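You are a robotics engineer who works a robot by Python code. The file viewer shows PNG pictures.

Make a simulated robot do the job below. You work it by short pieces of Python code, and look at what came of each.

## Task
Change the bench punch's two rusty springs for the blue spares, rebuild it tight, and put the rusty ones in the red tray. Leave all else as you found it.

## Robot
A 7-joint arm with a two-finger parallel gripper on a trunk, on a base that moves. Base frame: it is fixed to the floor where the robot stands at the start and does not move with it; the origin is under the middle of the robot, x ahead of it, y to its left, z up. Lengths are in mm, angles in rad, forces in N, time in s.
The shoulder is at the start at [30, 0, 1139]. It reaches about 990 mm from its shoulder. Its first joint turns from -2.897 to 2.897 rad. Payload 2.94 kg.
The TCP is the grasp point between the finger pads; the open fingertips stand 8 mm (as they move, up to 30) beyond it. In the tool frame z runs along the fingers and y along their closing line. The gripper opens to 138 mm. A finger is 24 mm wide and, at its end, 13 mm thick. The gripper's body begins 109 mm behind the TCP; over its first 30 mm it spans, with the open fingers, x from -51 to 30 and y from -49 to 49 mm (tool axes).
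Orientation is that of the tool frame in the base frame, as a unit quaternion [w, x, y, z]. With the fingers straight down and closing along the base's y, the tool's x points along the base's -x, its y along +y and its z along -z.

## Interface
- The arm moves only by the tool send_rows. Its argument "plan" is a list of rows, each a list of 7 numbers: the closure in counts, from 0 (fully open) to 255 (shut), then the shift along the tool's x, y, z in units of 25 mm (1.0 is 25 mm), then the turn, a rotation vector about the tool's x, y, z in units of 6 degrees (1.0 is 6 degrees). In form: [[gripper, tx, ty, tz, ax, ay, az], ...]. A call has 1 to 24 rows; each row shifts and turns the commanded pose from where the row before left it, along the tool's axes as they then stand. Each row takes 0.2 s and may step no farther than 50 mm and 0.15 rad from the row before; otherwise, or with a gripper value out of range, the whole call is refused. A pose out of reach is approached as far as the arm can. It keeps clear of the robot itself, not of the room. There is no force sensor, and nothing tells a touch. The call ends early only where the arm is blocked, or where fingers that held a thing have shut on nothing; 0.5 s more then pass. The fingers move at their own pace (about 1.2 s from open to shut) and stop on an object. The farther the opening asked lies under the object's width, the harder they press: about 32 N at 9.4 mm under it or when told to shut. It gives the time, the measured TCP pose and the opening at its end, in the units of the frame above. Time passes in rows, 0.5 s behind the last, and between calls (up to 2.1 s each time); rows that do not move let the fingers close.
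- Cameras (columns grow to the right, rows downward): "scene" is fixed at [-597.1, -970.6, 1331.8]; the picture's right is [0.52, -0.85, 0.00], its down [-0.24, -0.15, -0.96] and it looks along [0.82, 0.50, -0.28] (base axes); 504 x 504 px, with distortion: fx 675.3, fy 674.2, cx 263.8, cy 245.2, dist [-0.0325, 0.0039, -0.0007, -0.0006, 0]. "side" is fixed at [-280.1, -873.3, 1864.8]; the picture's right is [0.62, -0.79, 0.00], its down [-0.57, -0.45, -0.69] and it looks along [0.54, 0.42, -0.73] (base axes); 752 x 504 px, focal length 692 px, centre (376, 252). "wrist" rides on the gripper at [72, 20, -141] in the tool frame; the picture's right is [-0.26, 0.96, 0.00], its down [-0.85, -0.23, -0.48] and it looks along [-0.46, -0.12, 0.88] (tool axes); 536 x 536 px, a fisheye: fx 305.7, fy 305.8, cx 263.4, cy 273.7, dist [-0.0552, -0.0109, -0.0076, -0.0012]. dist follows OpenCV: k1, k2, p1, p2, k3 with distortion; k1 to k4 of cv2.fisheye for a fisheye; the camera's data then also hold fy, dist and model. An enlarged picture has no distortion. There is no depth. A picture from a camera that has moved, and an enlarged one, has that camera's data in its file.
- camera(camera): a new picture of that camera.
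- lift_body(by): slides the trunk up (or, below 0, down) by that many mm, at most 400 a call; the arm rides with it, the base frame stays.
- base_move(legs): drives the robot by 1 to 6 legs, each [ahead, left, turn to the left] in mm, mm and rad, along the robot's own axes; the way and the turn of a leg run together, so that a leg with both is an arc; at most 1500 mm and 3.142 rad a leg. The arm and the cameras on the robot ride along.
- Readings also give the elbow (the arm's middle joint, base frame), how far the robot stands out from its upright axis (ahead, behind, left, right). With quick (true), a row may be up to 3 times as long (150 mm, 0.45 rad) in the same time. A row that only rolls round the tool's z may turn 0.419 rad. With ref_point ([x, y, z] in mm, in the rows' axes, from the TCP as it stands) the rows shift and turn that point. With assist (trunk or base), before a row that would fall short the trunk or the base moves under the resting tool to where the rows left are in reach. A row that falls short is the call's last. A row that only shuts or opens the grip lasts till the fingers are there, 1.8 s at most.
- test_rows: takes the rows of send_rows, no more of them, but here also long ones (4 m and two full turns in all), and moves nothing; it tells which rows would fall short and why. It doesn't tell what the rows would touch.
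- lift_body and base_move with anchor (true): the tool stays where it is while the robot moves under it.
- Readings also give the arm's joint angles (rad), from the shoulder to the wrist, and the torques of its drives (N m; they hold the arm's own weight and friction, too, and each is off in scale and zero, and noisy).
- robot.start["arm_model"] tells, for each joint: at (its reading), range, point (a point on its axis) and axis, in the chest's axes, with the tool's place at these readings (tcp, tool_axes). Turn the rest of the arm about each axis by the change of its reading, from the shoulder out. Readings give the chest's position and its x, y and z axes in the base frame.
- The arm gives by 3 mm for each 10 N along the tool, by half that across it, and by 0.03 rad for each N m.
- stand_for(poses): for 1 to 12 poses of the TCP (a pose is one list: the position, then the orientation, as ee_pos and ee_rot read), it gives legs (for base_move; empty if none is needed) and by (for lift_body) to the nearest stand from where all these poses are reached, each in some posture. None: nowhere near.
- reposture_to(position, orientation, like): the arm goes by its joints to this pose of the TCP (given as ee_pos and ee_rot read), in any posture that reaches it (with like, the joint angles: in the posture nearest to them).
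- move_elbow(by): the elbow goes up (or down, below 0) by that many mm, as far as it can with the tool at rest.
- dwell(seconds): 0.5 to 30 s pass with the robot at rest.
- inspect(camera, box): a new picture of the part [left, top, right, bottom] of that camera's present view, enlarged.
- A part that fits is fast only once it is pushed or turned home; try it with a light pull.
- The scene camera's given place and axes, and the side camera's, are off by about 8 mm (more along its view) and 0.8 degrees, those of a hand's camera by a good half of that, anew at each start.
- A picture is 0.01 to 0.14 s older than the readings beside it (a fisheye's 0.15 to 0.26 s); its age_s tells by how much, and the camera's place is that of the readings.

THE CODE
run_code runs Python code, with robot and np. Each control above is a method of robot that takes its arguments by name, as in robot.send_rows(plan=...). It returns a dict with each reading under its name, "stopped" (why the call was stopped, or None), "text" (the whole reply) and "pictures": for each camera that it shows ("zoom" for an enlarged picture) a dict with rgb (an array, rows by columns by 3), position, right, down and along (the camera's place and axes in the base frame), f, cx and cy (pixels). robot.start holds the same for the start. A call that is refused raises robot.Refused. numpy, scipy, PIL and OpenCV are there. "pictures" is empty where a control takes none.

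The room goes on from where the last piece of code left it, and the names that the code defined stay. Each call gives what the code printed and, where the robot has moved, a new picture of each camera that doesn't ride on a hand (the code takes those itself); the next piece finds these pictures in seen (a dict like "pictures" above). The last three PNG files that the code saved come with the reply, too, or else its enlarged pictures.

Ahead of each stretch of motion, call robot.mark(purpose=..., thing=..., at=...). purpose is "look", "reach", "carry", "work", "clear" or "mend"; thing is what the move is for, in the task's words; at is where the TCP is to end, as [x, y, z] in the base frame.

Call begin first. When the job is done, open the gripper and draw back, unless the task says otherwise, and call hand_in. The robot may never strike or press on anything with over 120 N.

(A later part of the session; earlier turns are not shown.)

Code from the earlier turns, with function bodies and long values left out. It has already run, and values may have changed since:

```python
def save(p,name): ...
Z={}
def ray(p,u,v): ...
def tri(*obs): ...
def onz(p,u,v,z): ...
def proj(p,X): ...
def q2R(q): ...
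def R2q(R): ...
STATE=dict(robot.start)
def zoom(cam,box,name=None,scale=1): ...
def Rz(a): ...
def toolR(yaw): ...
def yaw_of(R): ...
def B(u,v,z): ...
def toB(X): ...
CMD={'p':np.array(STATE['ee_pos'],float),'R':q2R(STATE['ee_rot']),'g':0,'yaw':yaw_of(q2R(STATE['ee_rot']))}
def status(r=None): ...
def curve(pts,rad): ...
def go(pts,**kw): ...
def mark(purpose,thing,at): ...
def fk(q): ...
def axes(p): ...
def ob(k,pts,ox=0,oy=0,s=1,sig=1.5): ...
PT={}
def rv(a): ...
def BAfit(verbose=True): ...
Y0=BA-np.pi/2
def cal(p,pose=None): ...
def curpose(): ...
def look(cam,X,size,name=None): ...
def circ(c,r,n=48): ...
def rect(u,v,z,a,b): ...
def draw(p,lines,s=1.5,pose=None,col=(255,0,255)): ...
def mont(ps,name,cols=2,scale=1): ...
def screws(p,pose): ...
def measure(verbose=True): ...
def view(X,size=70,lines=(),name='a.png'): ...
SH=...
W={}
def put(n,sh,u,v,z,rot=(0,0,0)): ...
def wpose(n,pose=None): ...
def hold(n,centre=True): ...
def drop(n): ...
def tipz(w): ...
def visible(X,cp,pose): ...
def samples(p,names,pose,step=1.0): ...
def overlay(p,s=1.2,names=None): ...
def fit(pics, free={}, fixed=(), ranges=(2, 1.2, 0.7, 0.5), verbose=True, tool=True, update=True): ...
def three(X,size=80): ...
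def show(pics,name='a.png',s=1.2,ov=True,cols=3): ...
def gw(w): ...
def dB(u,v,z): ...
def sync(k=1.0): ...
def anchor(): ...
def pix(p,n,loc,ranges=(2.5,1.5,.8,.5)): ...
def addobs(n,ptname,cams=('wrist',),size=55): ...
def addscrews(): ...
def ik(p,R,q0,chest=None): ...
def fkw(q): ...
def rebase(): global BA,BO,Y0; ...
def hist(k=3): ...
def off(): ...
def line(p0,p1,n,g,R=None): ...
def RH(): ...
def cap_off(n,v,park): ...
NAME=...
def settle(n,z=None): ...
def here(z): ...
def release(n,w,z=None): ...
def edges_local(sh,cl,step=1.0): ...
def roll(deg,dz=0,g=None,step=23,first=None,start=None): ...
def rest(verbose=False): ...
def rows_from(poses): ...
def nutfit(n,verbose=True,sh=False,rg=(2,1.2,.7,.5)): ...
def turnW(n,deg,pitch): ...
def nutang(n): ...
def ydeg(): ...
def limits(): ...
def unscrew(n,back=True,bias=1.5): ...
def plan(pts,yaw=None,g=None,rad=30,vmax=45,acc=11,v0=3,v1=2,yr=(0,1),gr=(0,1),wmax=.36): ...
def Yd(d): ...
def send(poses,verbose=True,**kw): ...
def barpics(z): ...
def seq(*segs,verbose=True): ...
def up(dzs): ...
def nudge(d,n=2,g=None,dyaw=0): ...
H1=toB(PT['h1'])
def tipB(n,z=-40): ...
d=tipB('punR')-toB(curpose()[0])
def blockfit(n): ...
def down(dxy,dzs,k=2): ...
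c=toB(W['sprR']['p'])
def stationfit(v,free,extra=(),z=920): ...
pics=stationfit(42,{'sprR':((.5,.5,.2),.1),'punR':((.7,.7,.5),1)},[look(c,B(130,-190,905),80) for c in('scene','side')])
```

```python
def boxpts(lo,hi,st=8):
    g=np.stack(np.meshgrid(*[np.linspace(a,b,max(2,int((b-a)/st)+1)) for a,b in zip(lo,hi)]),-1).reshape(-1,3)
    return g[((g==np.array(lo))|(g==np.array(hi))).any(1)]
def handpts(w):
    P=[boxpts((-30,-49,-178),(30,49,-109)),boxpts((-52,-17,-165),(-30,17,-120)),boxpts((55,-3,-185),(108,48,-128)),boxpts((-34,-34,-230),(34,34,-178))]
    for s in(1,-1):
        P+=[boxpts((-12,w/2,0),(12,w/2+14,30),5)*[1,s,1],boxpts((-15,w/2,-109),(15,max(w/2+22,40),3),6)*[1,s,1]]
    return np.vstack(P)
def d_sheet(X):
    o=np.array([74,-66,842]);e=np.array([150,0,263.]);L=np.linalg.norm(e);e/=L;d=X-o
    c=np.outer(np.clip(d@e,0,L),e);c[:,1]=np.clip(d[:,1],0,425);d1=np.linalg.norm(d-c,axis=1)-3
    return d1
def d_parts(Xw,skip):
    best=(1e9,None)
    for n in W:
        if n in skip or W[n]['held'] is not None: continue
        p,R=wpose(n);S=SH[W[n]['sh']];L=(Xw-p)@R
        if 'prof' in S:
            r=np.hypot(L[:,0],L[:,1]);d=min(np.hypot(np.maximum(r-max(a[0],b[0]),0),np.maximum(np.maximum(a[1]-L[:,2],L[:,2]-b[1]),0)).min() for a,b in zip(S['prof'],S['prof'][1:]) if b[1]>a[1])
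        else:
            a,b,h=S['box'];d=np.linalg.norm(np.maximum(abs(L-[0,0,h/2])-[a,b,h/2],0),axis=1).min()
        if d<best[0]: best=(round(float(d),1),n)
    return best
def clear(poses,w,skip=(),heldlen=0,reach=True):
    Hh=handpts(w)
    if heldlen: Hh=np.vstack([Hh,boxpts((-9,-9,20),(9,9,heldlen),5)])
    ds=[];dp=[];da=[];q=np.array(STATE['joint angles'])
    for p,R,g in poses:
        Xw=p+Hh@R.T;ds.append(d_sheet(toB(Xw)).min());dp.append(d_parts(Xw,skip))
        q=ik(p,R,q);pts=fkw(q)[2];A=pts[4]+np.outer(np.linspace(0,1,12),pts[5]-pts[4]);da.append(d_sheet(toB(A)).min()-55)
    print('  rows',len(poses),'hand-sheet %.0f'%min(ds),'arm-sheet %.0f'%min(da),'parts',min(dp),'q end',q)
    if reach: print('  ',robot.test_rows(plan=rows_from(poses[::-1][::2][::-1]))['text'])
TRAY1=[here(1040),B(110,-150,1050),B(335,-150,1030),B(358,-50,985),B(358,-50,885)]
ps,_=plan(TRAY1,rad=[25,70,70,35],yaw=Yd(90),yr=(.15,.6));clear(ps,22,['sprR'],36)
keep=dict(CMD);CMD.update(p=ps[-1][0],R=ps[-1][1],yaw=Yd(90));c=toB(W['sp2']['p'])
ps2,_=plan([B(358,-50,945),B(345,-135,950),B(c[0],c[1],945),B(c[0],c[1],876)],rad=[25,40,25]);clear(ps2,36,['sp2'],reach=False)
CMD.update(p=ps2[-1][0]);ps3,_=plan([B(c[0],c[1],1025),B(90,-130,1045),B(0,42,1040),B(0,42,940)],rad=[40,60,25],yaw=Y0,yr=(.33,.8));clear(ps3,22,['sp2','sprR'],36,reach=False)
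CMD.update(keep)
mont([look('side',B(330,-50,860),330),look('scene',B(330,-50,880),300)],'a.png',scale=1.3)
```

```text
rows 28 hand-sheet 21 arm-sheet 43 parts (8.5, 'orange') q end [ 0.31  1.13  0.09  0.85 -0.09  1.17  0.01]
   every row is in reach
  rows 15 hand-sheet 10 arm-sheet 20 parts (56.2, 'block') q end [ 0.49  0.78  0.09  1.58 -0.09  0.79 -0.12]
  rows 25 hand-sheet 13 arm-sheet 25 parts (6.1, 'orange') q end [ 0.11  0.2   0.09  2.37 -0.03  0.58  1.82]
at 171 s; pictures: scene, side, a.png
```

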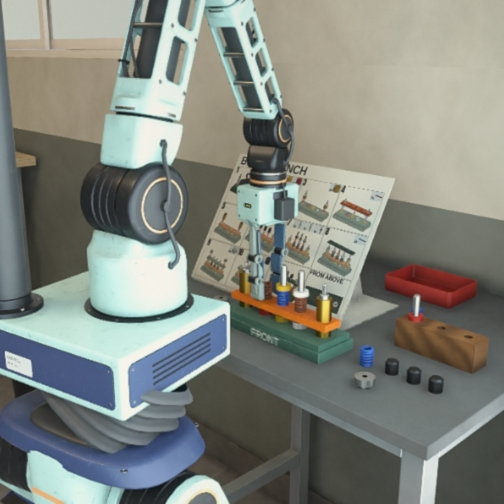

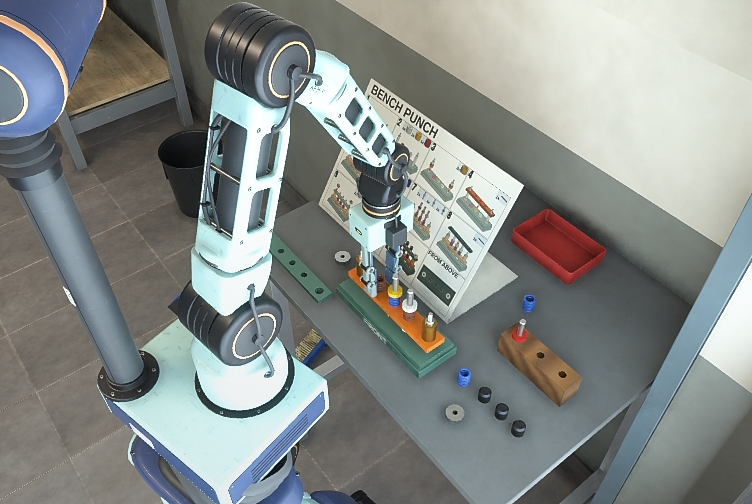

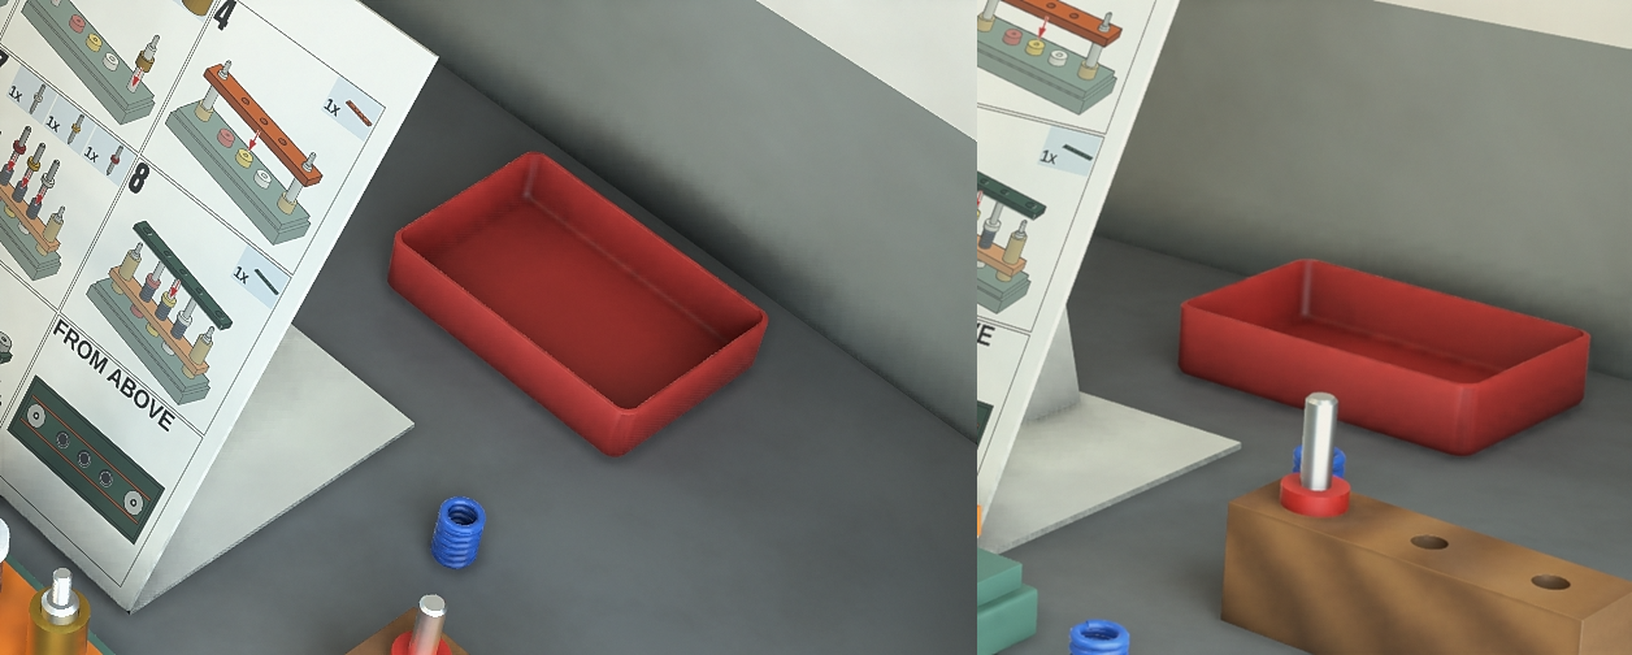

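```python
addscrews()
GS=gw(13)
mark('carry',NAME['sprR'],B(358,-50,879))
W['sprR']['held']=(np.array([0,0,35.3]),RH())
sync(.8)
seq(nudge((-1.1,.7,0),1,GS),('grip',GS))
assert 18<STATE['gripper_width']<24
TRAY1[0]=here(1040)
go(TRAY1,rad=[25,70,70,35],yaw=Yd(90),yr=(.15,.6),vmax=48,acc=13);rest()
pics=three(B(358,-50,865),110)+[look('wrist',B(224,-131,860),70)]
fit(pics,free={'sprR':(.7,.5)},fixed=['sp2'])
show(pics+[look('wrist',B(370,-50,850),220),look('scene',B(260,-60,1080),260)])
```

```text
t 171.1 B [ -0.33  43.16 934.42] err [-0.19  0.77  0.99] yaw-Y0 -0.30 tilt [0. 0.] w 22.1 g 230 stop None
   q [0.105, 0.211, 0.093, 2.368, -0.037, 0.562, 1.838] tau [-1.25, -10.62, 1.56, -4.97, -0.01, -0.1, -0.05] chest [23.5, -352.3, 1138.9]
t 176.4 B [355.92 -49.06 932.12] err [-2.08  0.94  2.01] yaw-Y0 89.86 tilt [0.11 0.01] w 22.1 g 230 stop None
   q [0.307, 1.058, 0.082, 0.85, -0.075, 1.234, 0.005] tau [-1.05, -24.21, 2.27, -7.54, 0.11, -0.06, -0.05] chest [23.8, -351.5, 1139.1]
t 177.3 B [355.44 -49.18 885.82] err [-2.56  0.82  0.82] yaw-Y0 89.86 tilt [0.11 0.01] w 22.1 g 230 stop None
   q [0.305, 1.115, 0.077, 0.873, -0.075, 1.154, 0.005] tau [-0.6, -23.95, 1.89, -8.03, 0.04, 0.09, -0.11] chest [24.0, -351.5, 1139.1]
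  tool [356.87 -48.87 885.02] vs cmd [-1.13  1.13  0.02] rot vs cmd [ 0.01 -0.19 -0.07] screws 8 sd [0.09 0.14 0.09]
   sprR [357.3  -48.81 849.95] rot [-0.13 -0.03 89.93] in tool [-0.31  0.05 35.07] sd [0.19 0.22 0.27]
at 178 s; pictures: scene, side, a.png
```

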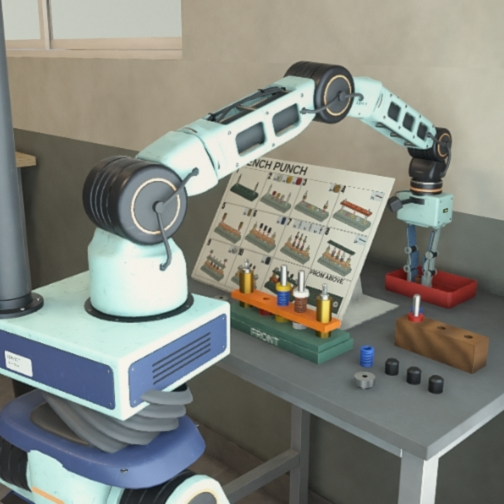

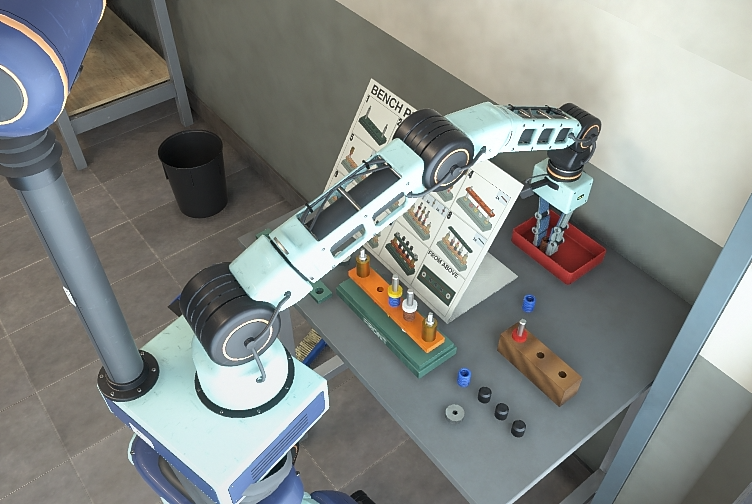

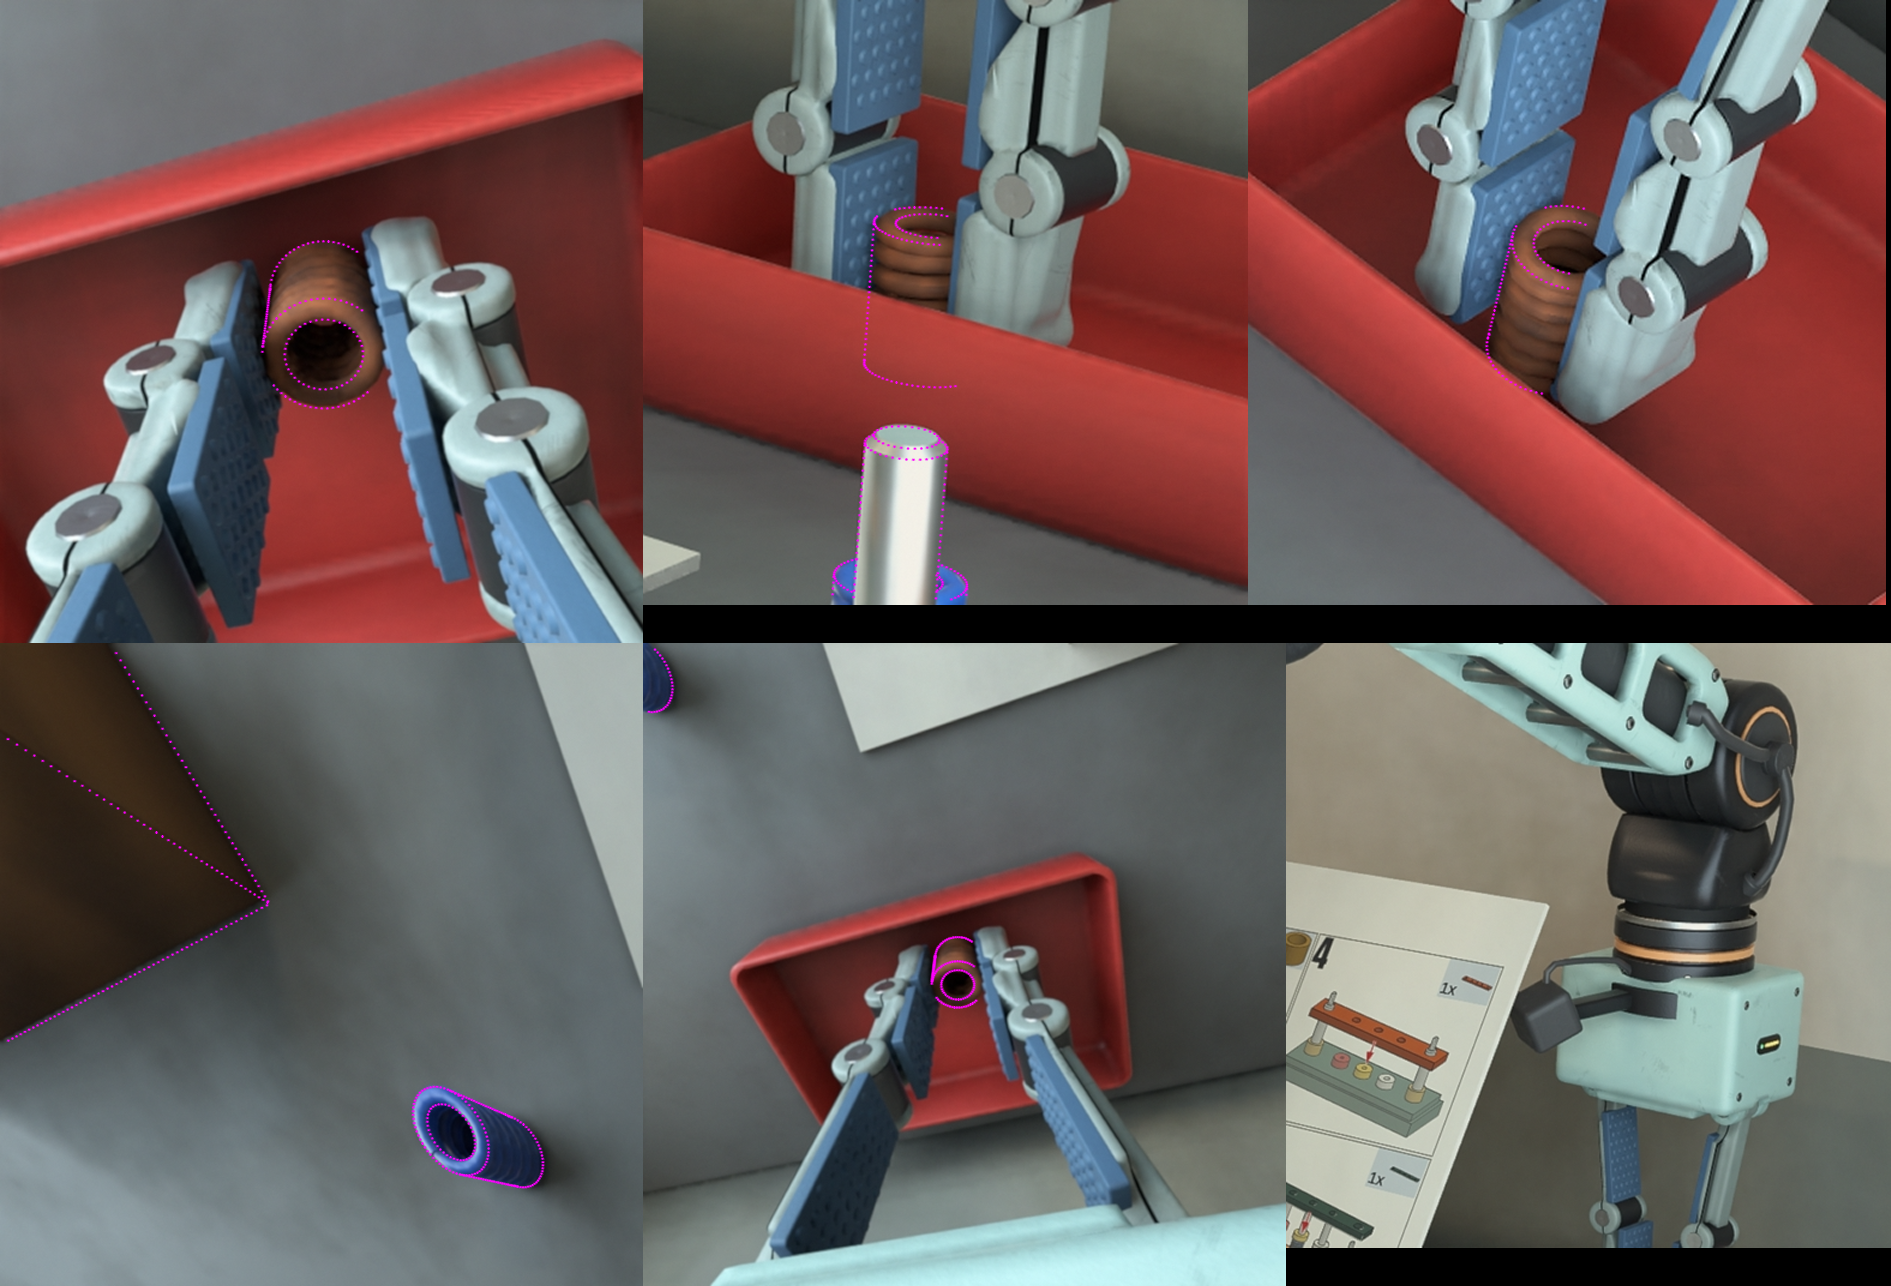

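```python
addscrews(); addobs('sp2','sp2')
SH['orange']['rings']=[(0,v,12,6.5) for v in(-42,0,42)]
hp=[look(c,B(0,42,898),50) for c in('scene','side')]
seq(up([-3,-2.5,-1.7]));measure();zt=toB(wpose('sprR')[0])[2];print('spring bottom',zt)
release('sprR',38,843)
c=toB(W['sp2']['p']);sync(.5)
P2=[here(950),B(345,-142,950),B(c[0]+15,-138,945),B(c[0],c[1],920),B(c[0],c[1],875.5)]
ps,_=plan(P2,rad=[25,35,25,15]);clear(ps,38,['sp2','sprR'],reach=False)
mark('reach',NAME['sp2'],B(c[0],c[1],875.5))
go(P2,rad=[25,35,25,15]);rest()
pics=three(B(c[0],c[1],860),90)+[look('wrist',B(130,-190,890),110)]+[look('side',B(357,-49,860),90)]
fit(pics,free={'sp2':((.7,.7,.1),.01),'sprR':((.7,.7,1),.1)},fixed=['block','punR'])
show(pics[:3]+pics[4:]+hp)
```

```text
obs sp2 wrist [-0.01  0.06] 285
t 178.6 B [357.77 -48.19 880.02] err [-0.23  1.81  2.22] yaw-Y0 89.86 tilt [0.1  0.13] w 22.1 g 230 stop None
   q [0.305, 1.131, 0.077, 0.859, -0.075, 1.152, 0.005] tau [-0.44, -22.82, 2.1, -7.08, -0.06, -0.23, -0.1] chest [23.6, -351.4, 1139.1]
  seen 8 rms 0.53 B [357.56 -48.25 879.13] vs cmd [-0.44  1.75  1.33] vs read [-0.21 -0.06 -0.89] rot vs cmd (deg, bench) [ 0.09 -0.17 -0.1 ]
spring bottom 844.0623970875695
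  rows 16 hand-sheet 13 arm-sheet 20 parts (56.2, 'block') q end [ 0.49  0.78  0.08  1.58 -0.08  0.79 -0.13]
t 183.1 B [ 221.74 -130.92  875.92] err [-1.95  0.21  0.42] yaw-Y0 89.86 tilt [0.1  0.13] w 38.1 g 184 stop None
   q [0.492, 0.778, 0.087, 1.587, -0.084, 0.78, -0.122] tau [-0.9, -20.01, 2.39, -6.18, 0.09, 0.0, -0.05] chest [23.9, -351.5, 1139.2]
  tool [ 222.77 -130.11  874.47] vs cmd [-0.92  1.02 -1.03] rot vs cmd [ 0.05 -0.39 -0.02] screws 8 sd [0.05 0.07 0.08]
   sp2 [ 224.18 -130.61  840.07] rot [-0. -0. -0.] in tool [-1.17 -0.53 34.4 ] sd [0.14 0.1  0.09]
   sprR [357.96 -48.16 842.85] rot [-0.  -0.  89.9] in tool [-134.94   81.96   32.6 ] sd [0.7  0.7  0.98]
at 184 s; pictures: scene, side, a.png
```

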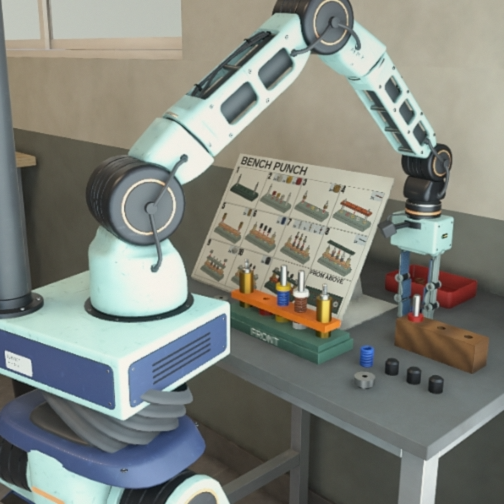

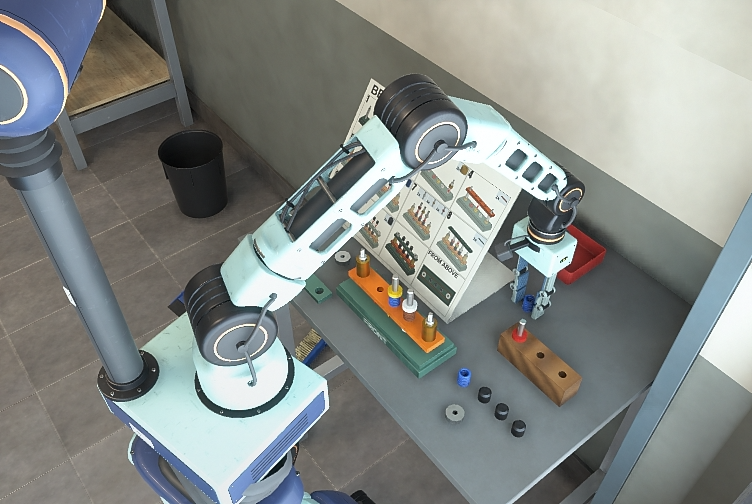

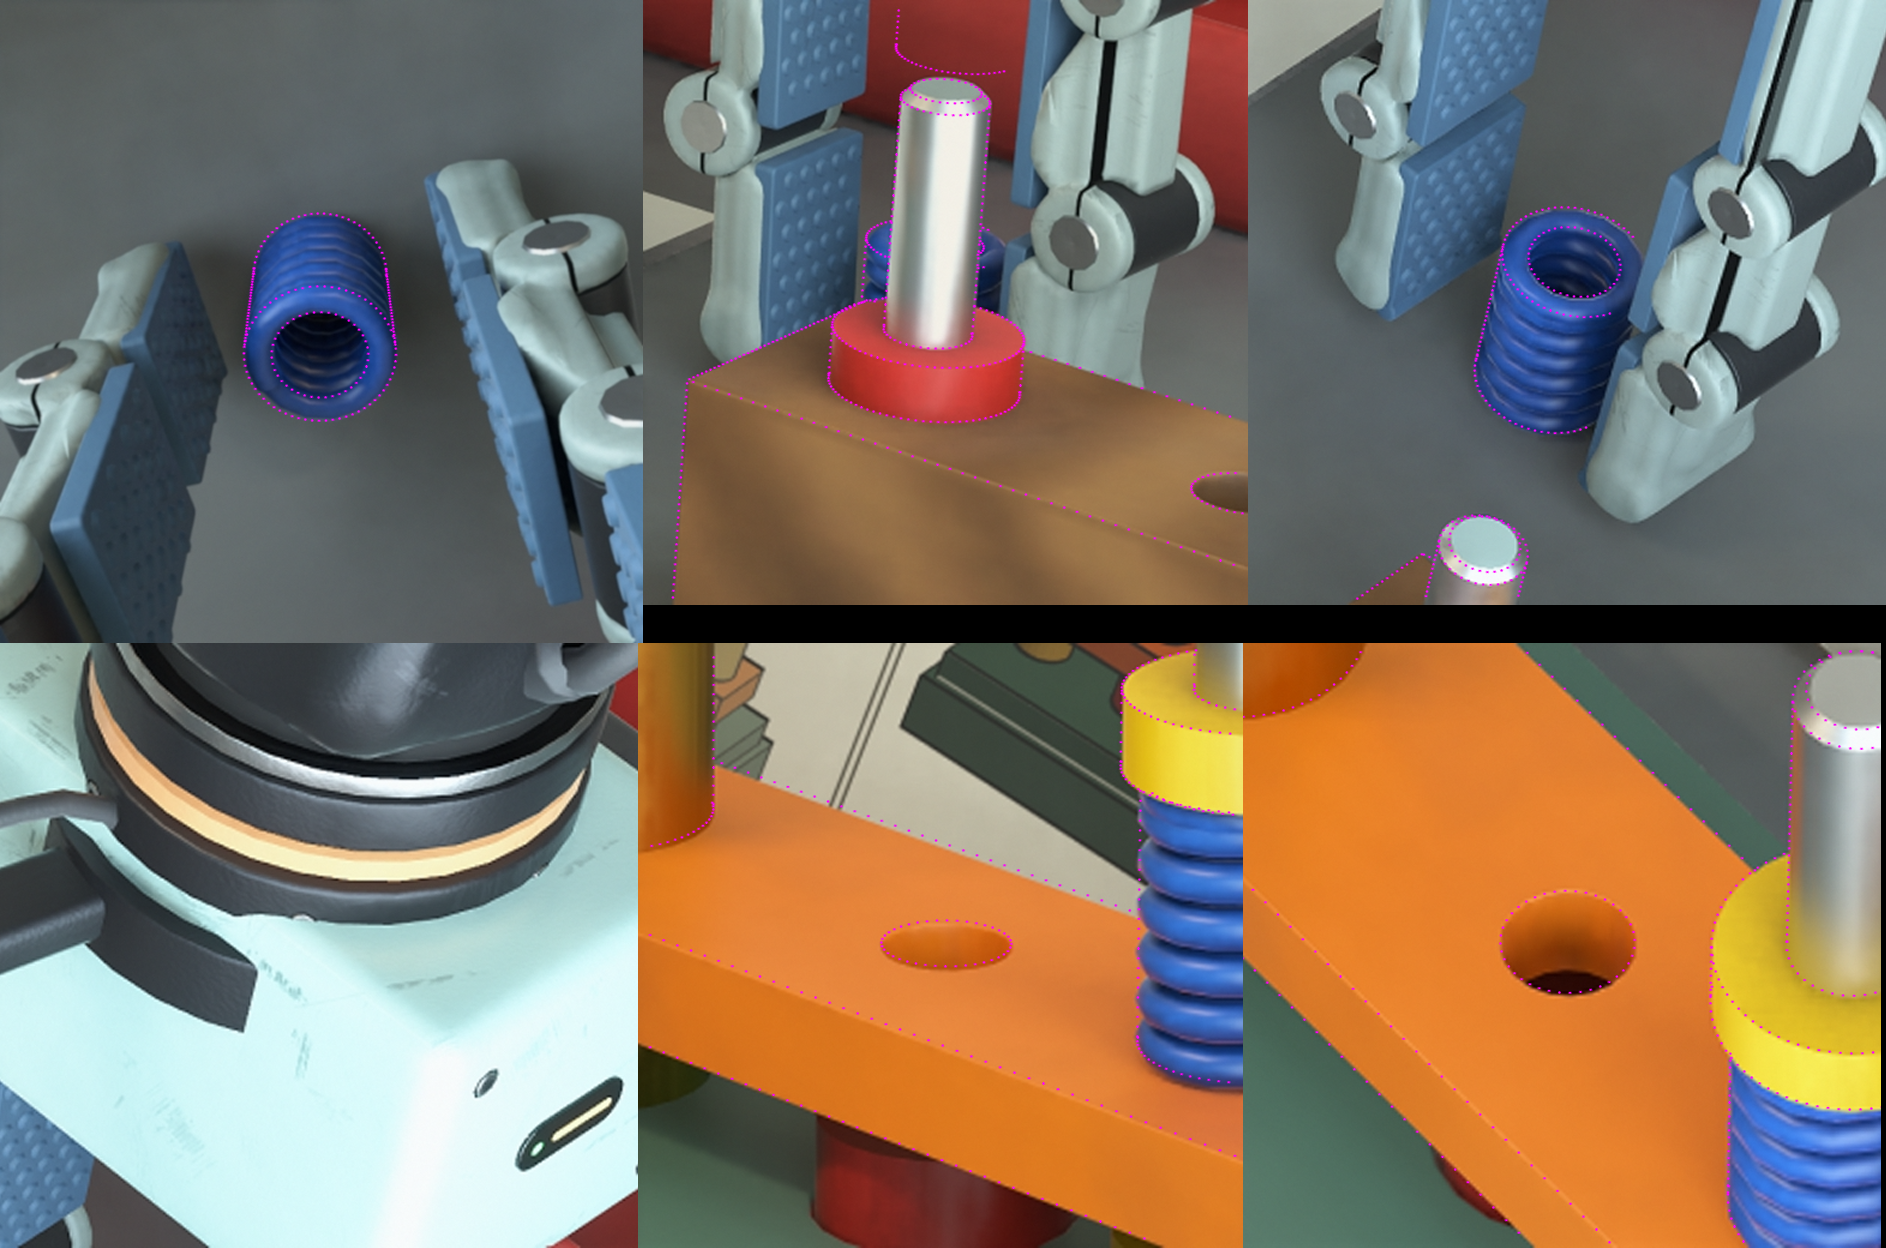

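```python
addscrews(); addobs('sp2','sp2')
put('orange','orange',0,0,885.7)
sync(.6); hold('sp2')
mark('carry',NAME['sp2'],B(0,43,932))
seq(('grip',GS)); assert 18<STATE['gripper_width']<24
h=W['sp2']['held'][0]; t=(0-h[1],42-h[0])
P3=[here(920),B(215,-140,1030),B(80,-130,1048),B(*t,1042),B(*t,897.6+h[2]+5)]
kw=dict(rad=[20,40,60,25],yaw=Y0,yr=(.36,.8),vmax=48,acc=13)
ps,_=plan(P3,**kw);clear(ps,22,['sp2'],36,reach=False)
go(P3,**kw);rest()
pics=stationfit(42,{'sp2':(.7,.5),'sprR':((.7,.7,1),.1)},[look('side',B(357,-49,860),90)])
show(pics)
```

```text
obs sp2 wrist [-0.14  0.12] 284
t 184.3 B [ 221.72 -130.82  875.62] err [-1.42 -0.3   0.74] yaw-Y0 89.86 tilt [0.1  0.13] w 20.2 g 230 stop None
   q [0.492, 0.778, 0.087, 1.587, -0.084, 0.778, -0.122] tau [-0.56, -19.57, 1.95, -6.13, 0.09, -0.04, -0.07] chest [24.0, -351.5, 1139.2]
  rows 24 hand-sheet 13 arm-sheet 24 parts (3.3, 'orange') q end [ 0.1   0.2   0.09  2.37 -0.03  0.57  1.83]
t 189.4 B [ -0.61  45.15 940.52] err [-0.61  1.98  3.52] yaw-Y0 0.11 tilt [-0.06  0.48] w 20.2 g 230 stop None
   q [0.155, 0.199, 0.147, 2.363, -0.04, 0.581, 1.838] tau [-1.08, -10.94, 1.48, -5.03, -0.04, -0.09, -0.04] chest [24.2, -351.5, 1139.2]
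  tool [ -0.74  44.72 939.59] vs cmd [-0.74  1.55  2.58] rot vs cmd [0.29 0.16 0.07] screws 8 sd [0.04 0.02 0.06]
   sp2 [ -0.77  43.22 905.  ] rot [  0.24   0.48 -89.92] in tool [-1.67  0.07 34.58] sd [0.16 0.19 0.17]
   sprR [358.56 -48.39 843.67] rot [ 0.01  0.   89.9 ] in tool [-94.   359.47  94.42] sd [0.33 0.49 0.58]
at 190 s; pictures: scene, side, a.png
```

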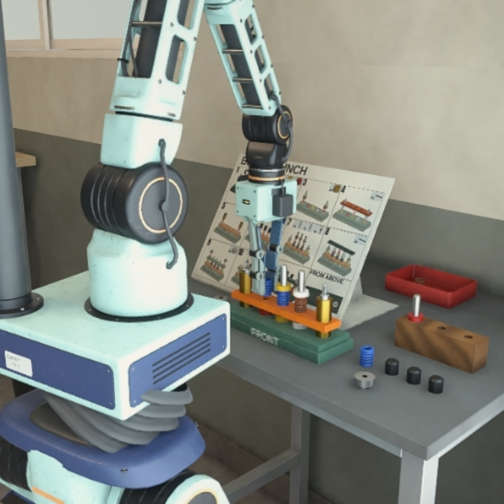

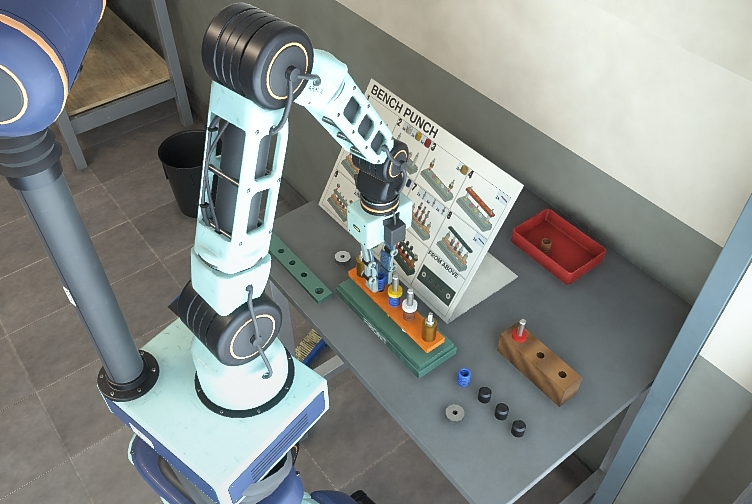

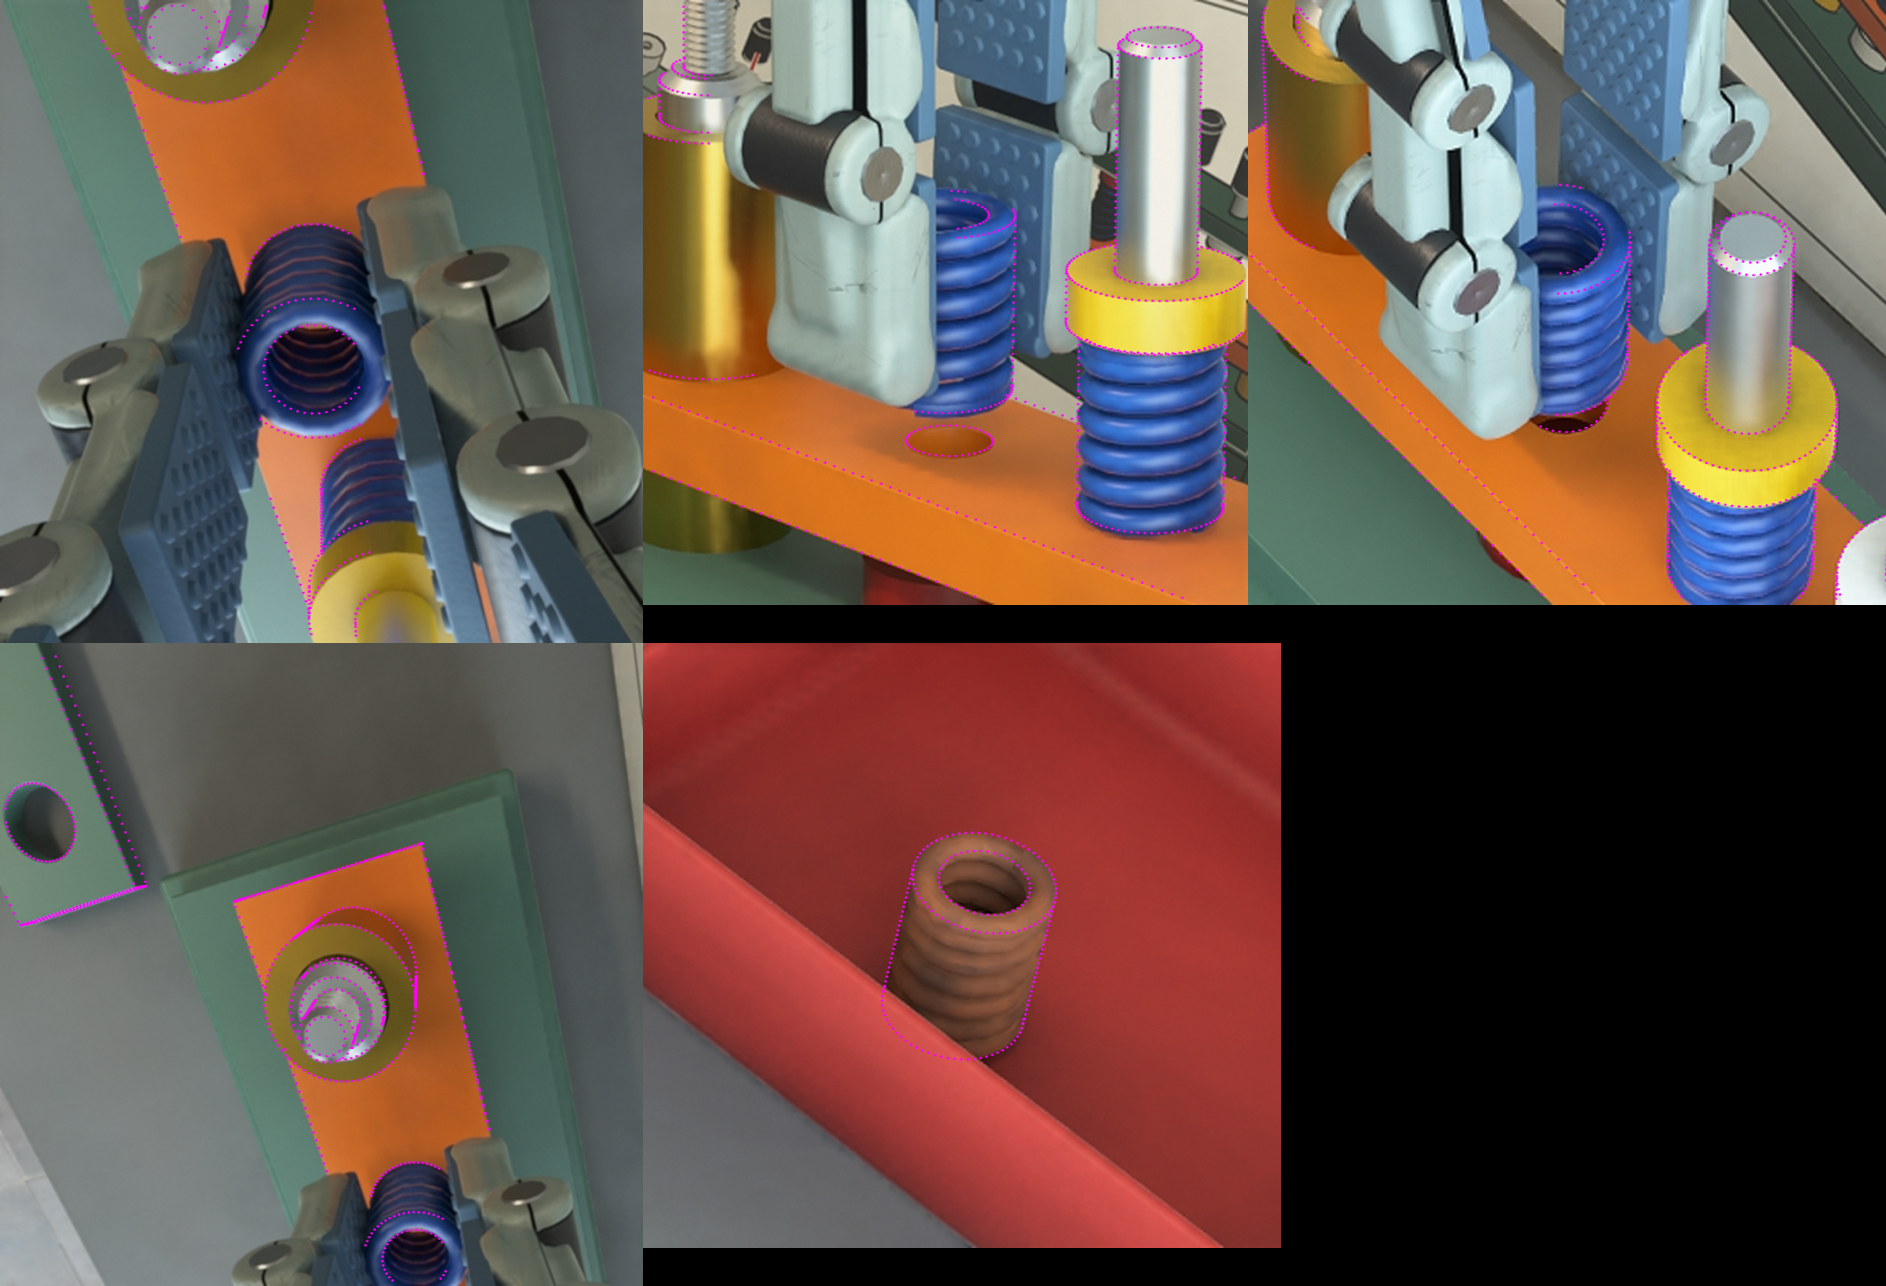

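```python
def lower_to(n,tgt,k=.8,steps=(.4,.35,.25)):
    e=np.array(tgt)-toB(wpose(n)[0]); seq(down(k*e[:2],[-e[2]*s for s in steps]));rest()
sync(.7)
lower_to('sp2',(0,42,898.2))
pics=stationfit(42,{'sp2':(.3,.3)});show(pics[:3])
```

```text
t 190.7 B [ -1.03  43.51 933.02] err [-1.13  0.23  1.01] yaw-Y0 0.11 tilt [0.16 0.02] w 20.2 g 230 stop None
   q [0.148, 0.216, 0.14, 2.37, -0.058, 0.555, 1.854] tau [-0.22, -8.24, 1.06, -4.62, -0.09, -0.25, -0.12] chest [23.7, -351.5, 1139.3]
  tool [ -0.35  43.   932.54] vs cmd [-0.45 -0.27  0.53] rot vs cmd [-0.13 -0.05  0.05] screws 8 sd [0.04 0.02 0.06]
   sp2 [ -0.19  41.31 898.04] rot [  0.02  -0.1  -89.93] in tool [-1.62  0.14 34.5 ] sd [0.13 0.14 0.15]
at 191 s; pictures: scene, side, a.png
```

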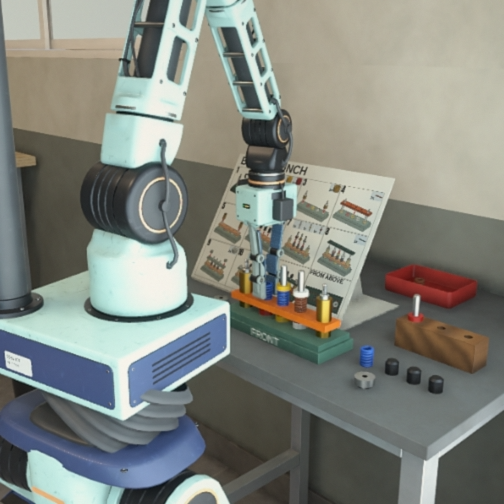

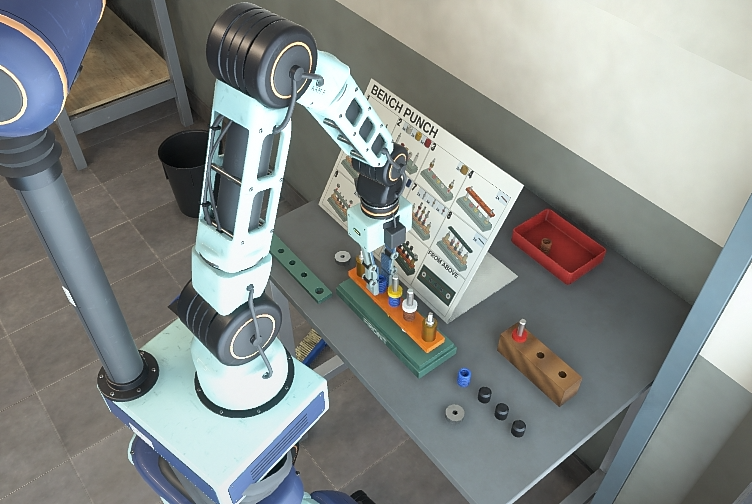

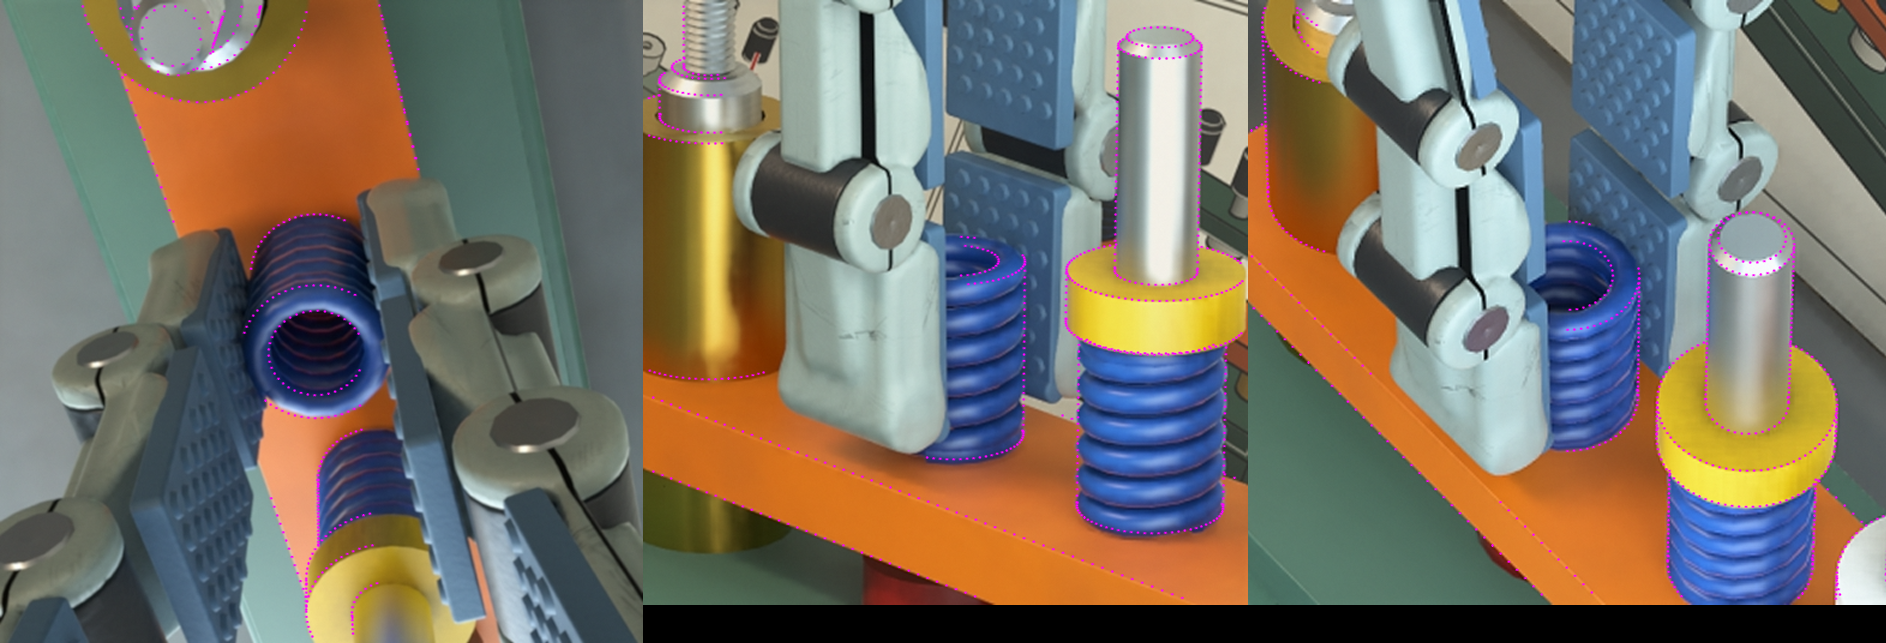

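```python
release('sp2',36,897.8)
c=toB(W['punR']['p'])
mark('reach',NAME['punR'],B(c[0],c[1],934.5))
go([here(1040),B(60,-80,1045),B(c[0],c[1],1015),B(c[0],c[1],934.5)],rad=[25,60,35],g=gw(28),gr=(.5,1));rest()
def blockgrab(n,extra={},ep=[]):
    pics=three(wpose(n)[0]+[0,0,15],100)+[look('wrist',B(130,-240,889),130)]+ep
    fit(pics,free={n:((.5,.5,.2),.5),'block':((.3,.3,.05),(.01,.01,.2))}|extra);return pics
show(blockgrab('punR',{'sp2':((.5,.5,.05),.01)},[look(c,B(0,42,912),60) for c in('scene','side')]))
```

```text
t 195.5 B [ 127.59 -190.    932.72] err [-2.34 -0.8  -1.78] yaw-Y0 -0.05 tilt [-0.04  0.32] w 28.5 g 202 stop None
   q [0.55, 0.518, -0.052, 1.866, 0.042, 0.761, 1.189] tau [-0.59, -17.17, 1.28, -5.84, 0.07, -0.04, -0.09] chest [23.0, -351.9, 1138.2]
  tool [ 129.   -189.84  932.63] vs cmd [-0.93 -0.64 -1.87] rot vs cmd [ 0.23 -0.1  -0.03] screws 8 sd [0.06 0.04 0.08]
   punR [ 130.04 -189.15  889.56] rot [ 0.28 -0.04 -0.03] in tool [ 0.51  0.96 43.07] sd [0.07 0.06 0.06]
   block [ 130.05 -240.02  839.72] rot [ 0.    0.   -0.11] in tool [-50.56   0.92  92.7 ] sd [0.07 0.05 0.04]
   sp2 [ -0.02  41.43 897.81] rot [  0.     0.   -89.93] in tool [ 231.06 -129.2    35.54] sd [0.14 0.13 0.05]
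at 196 s; pictures: scene, side, a.png
```

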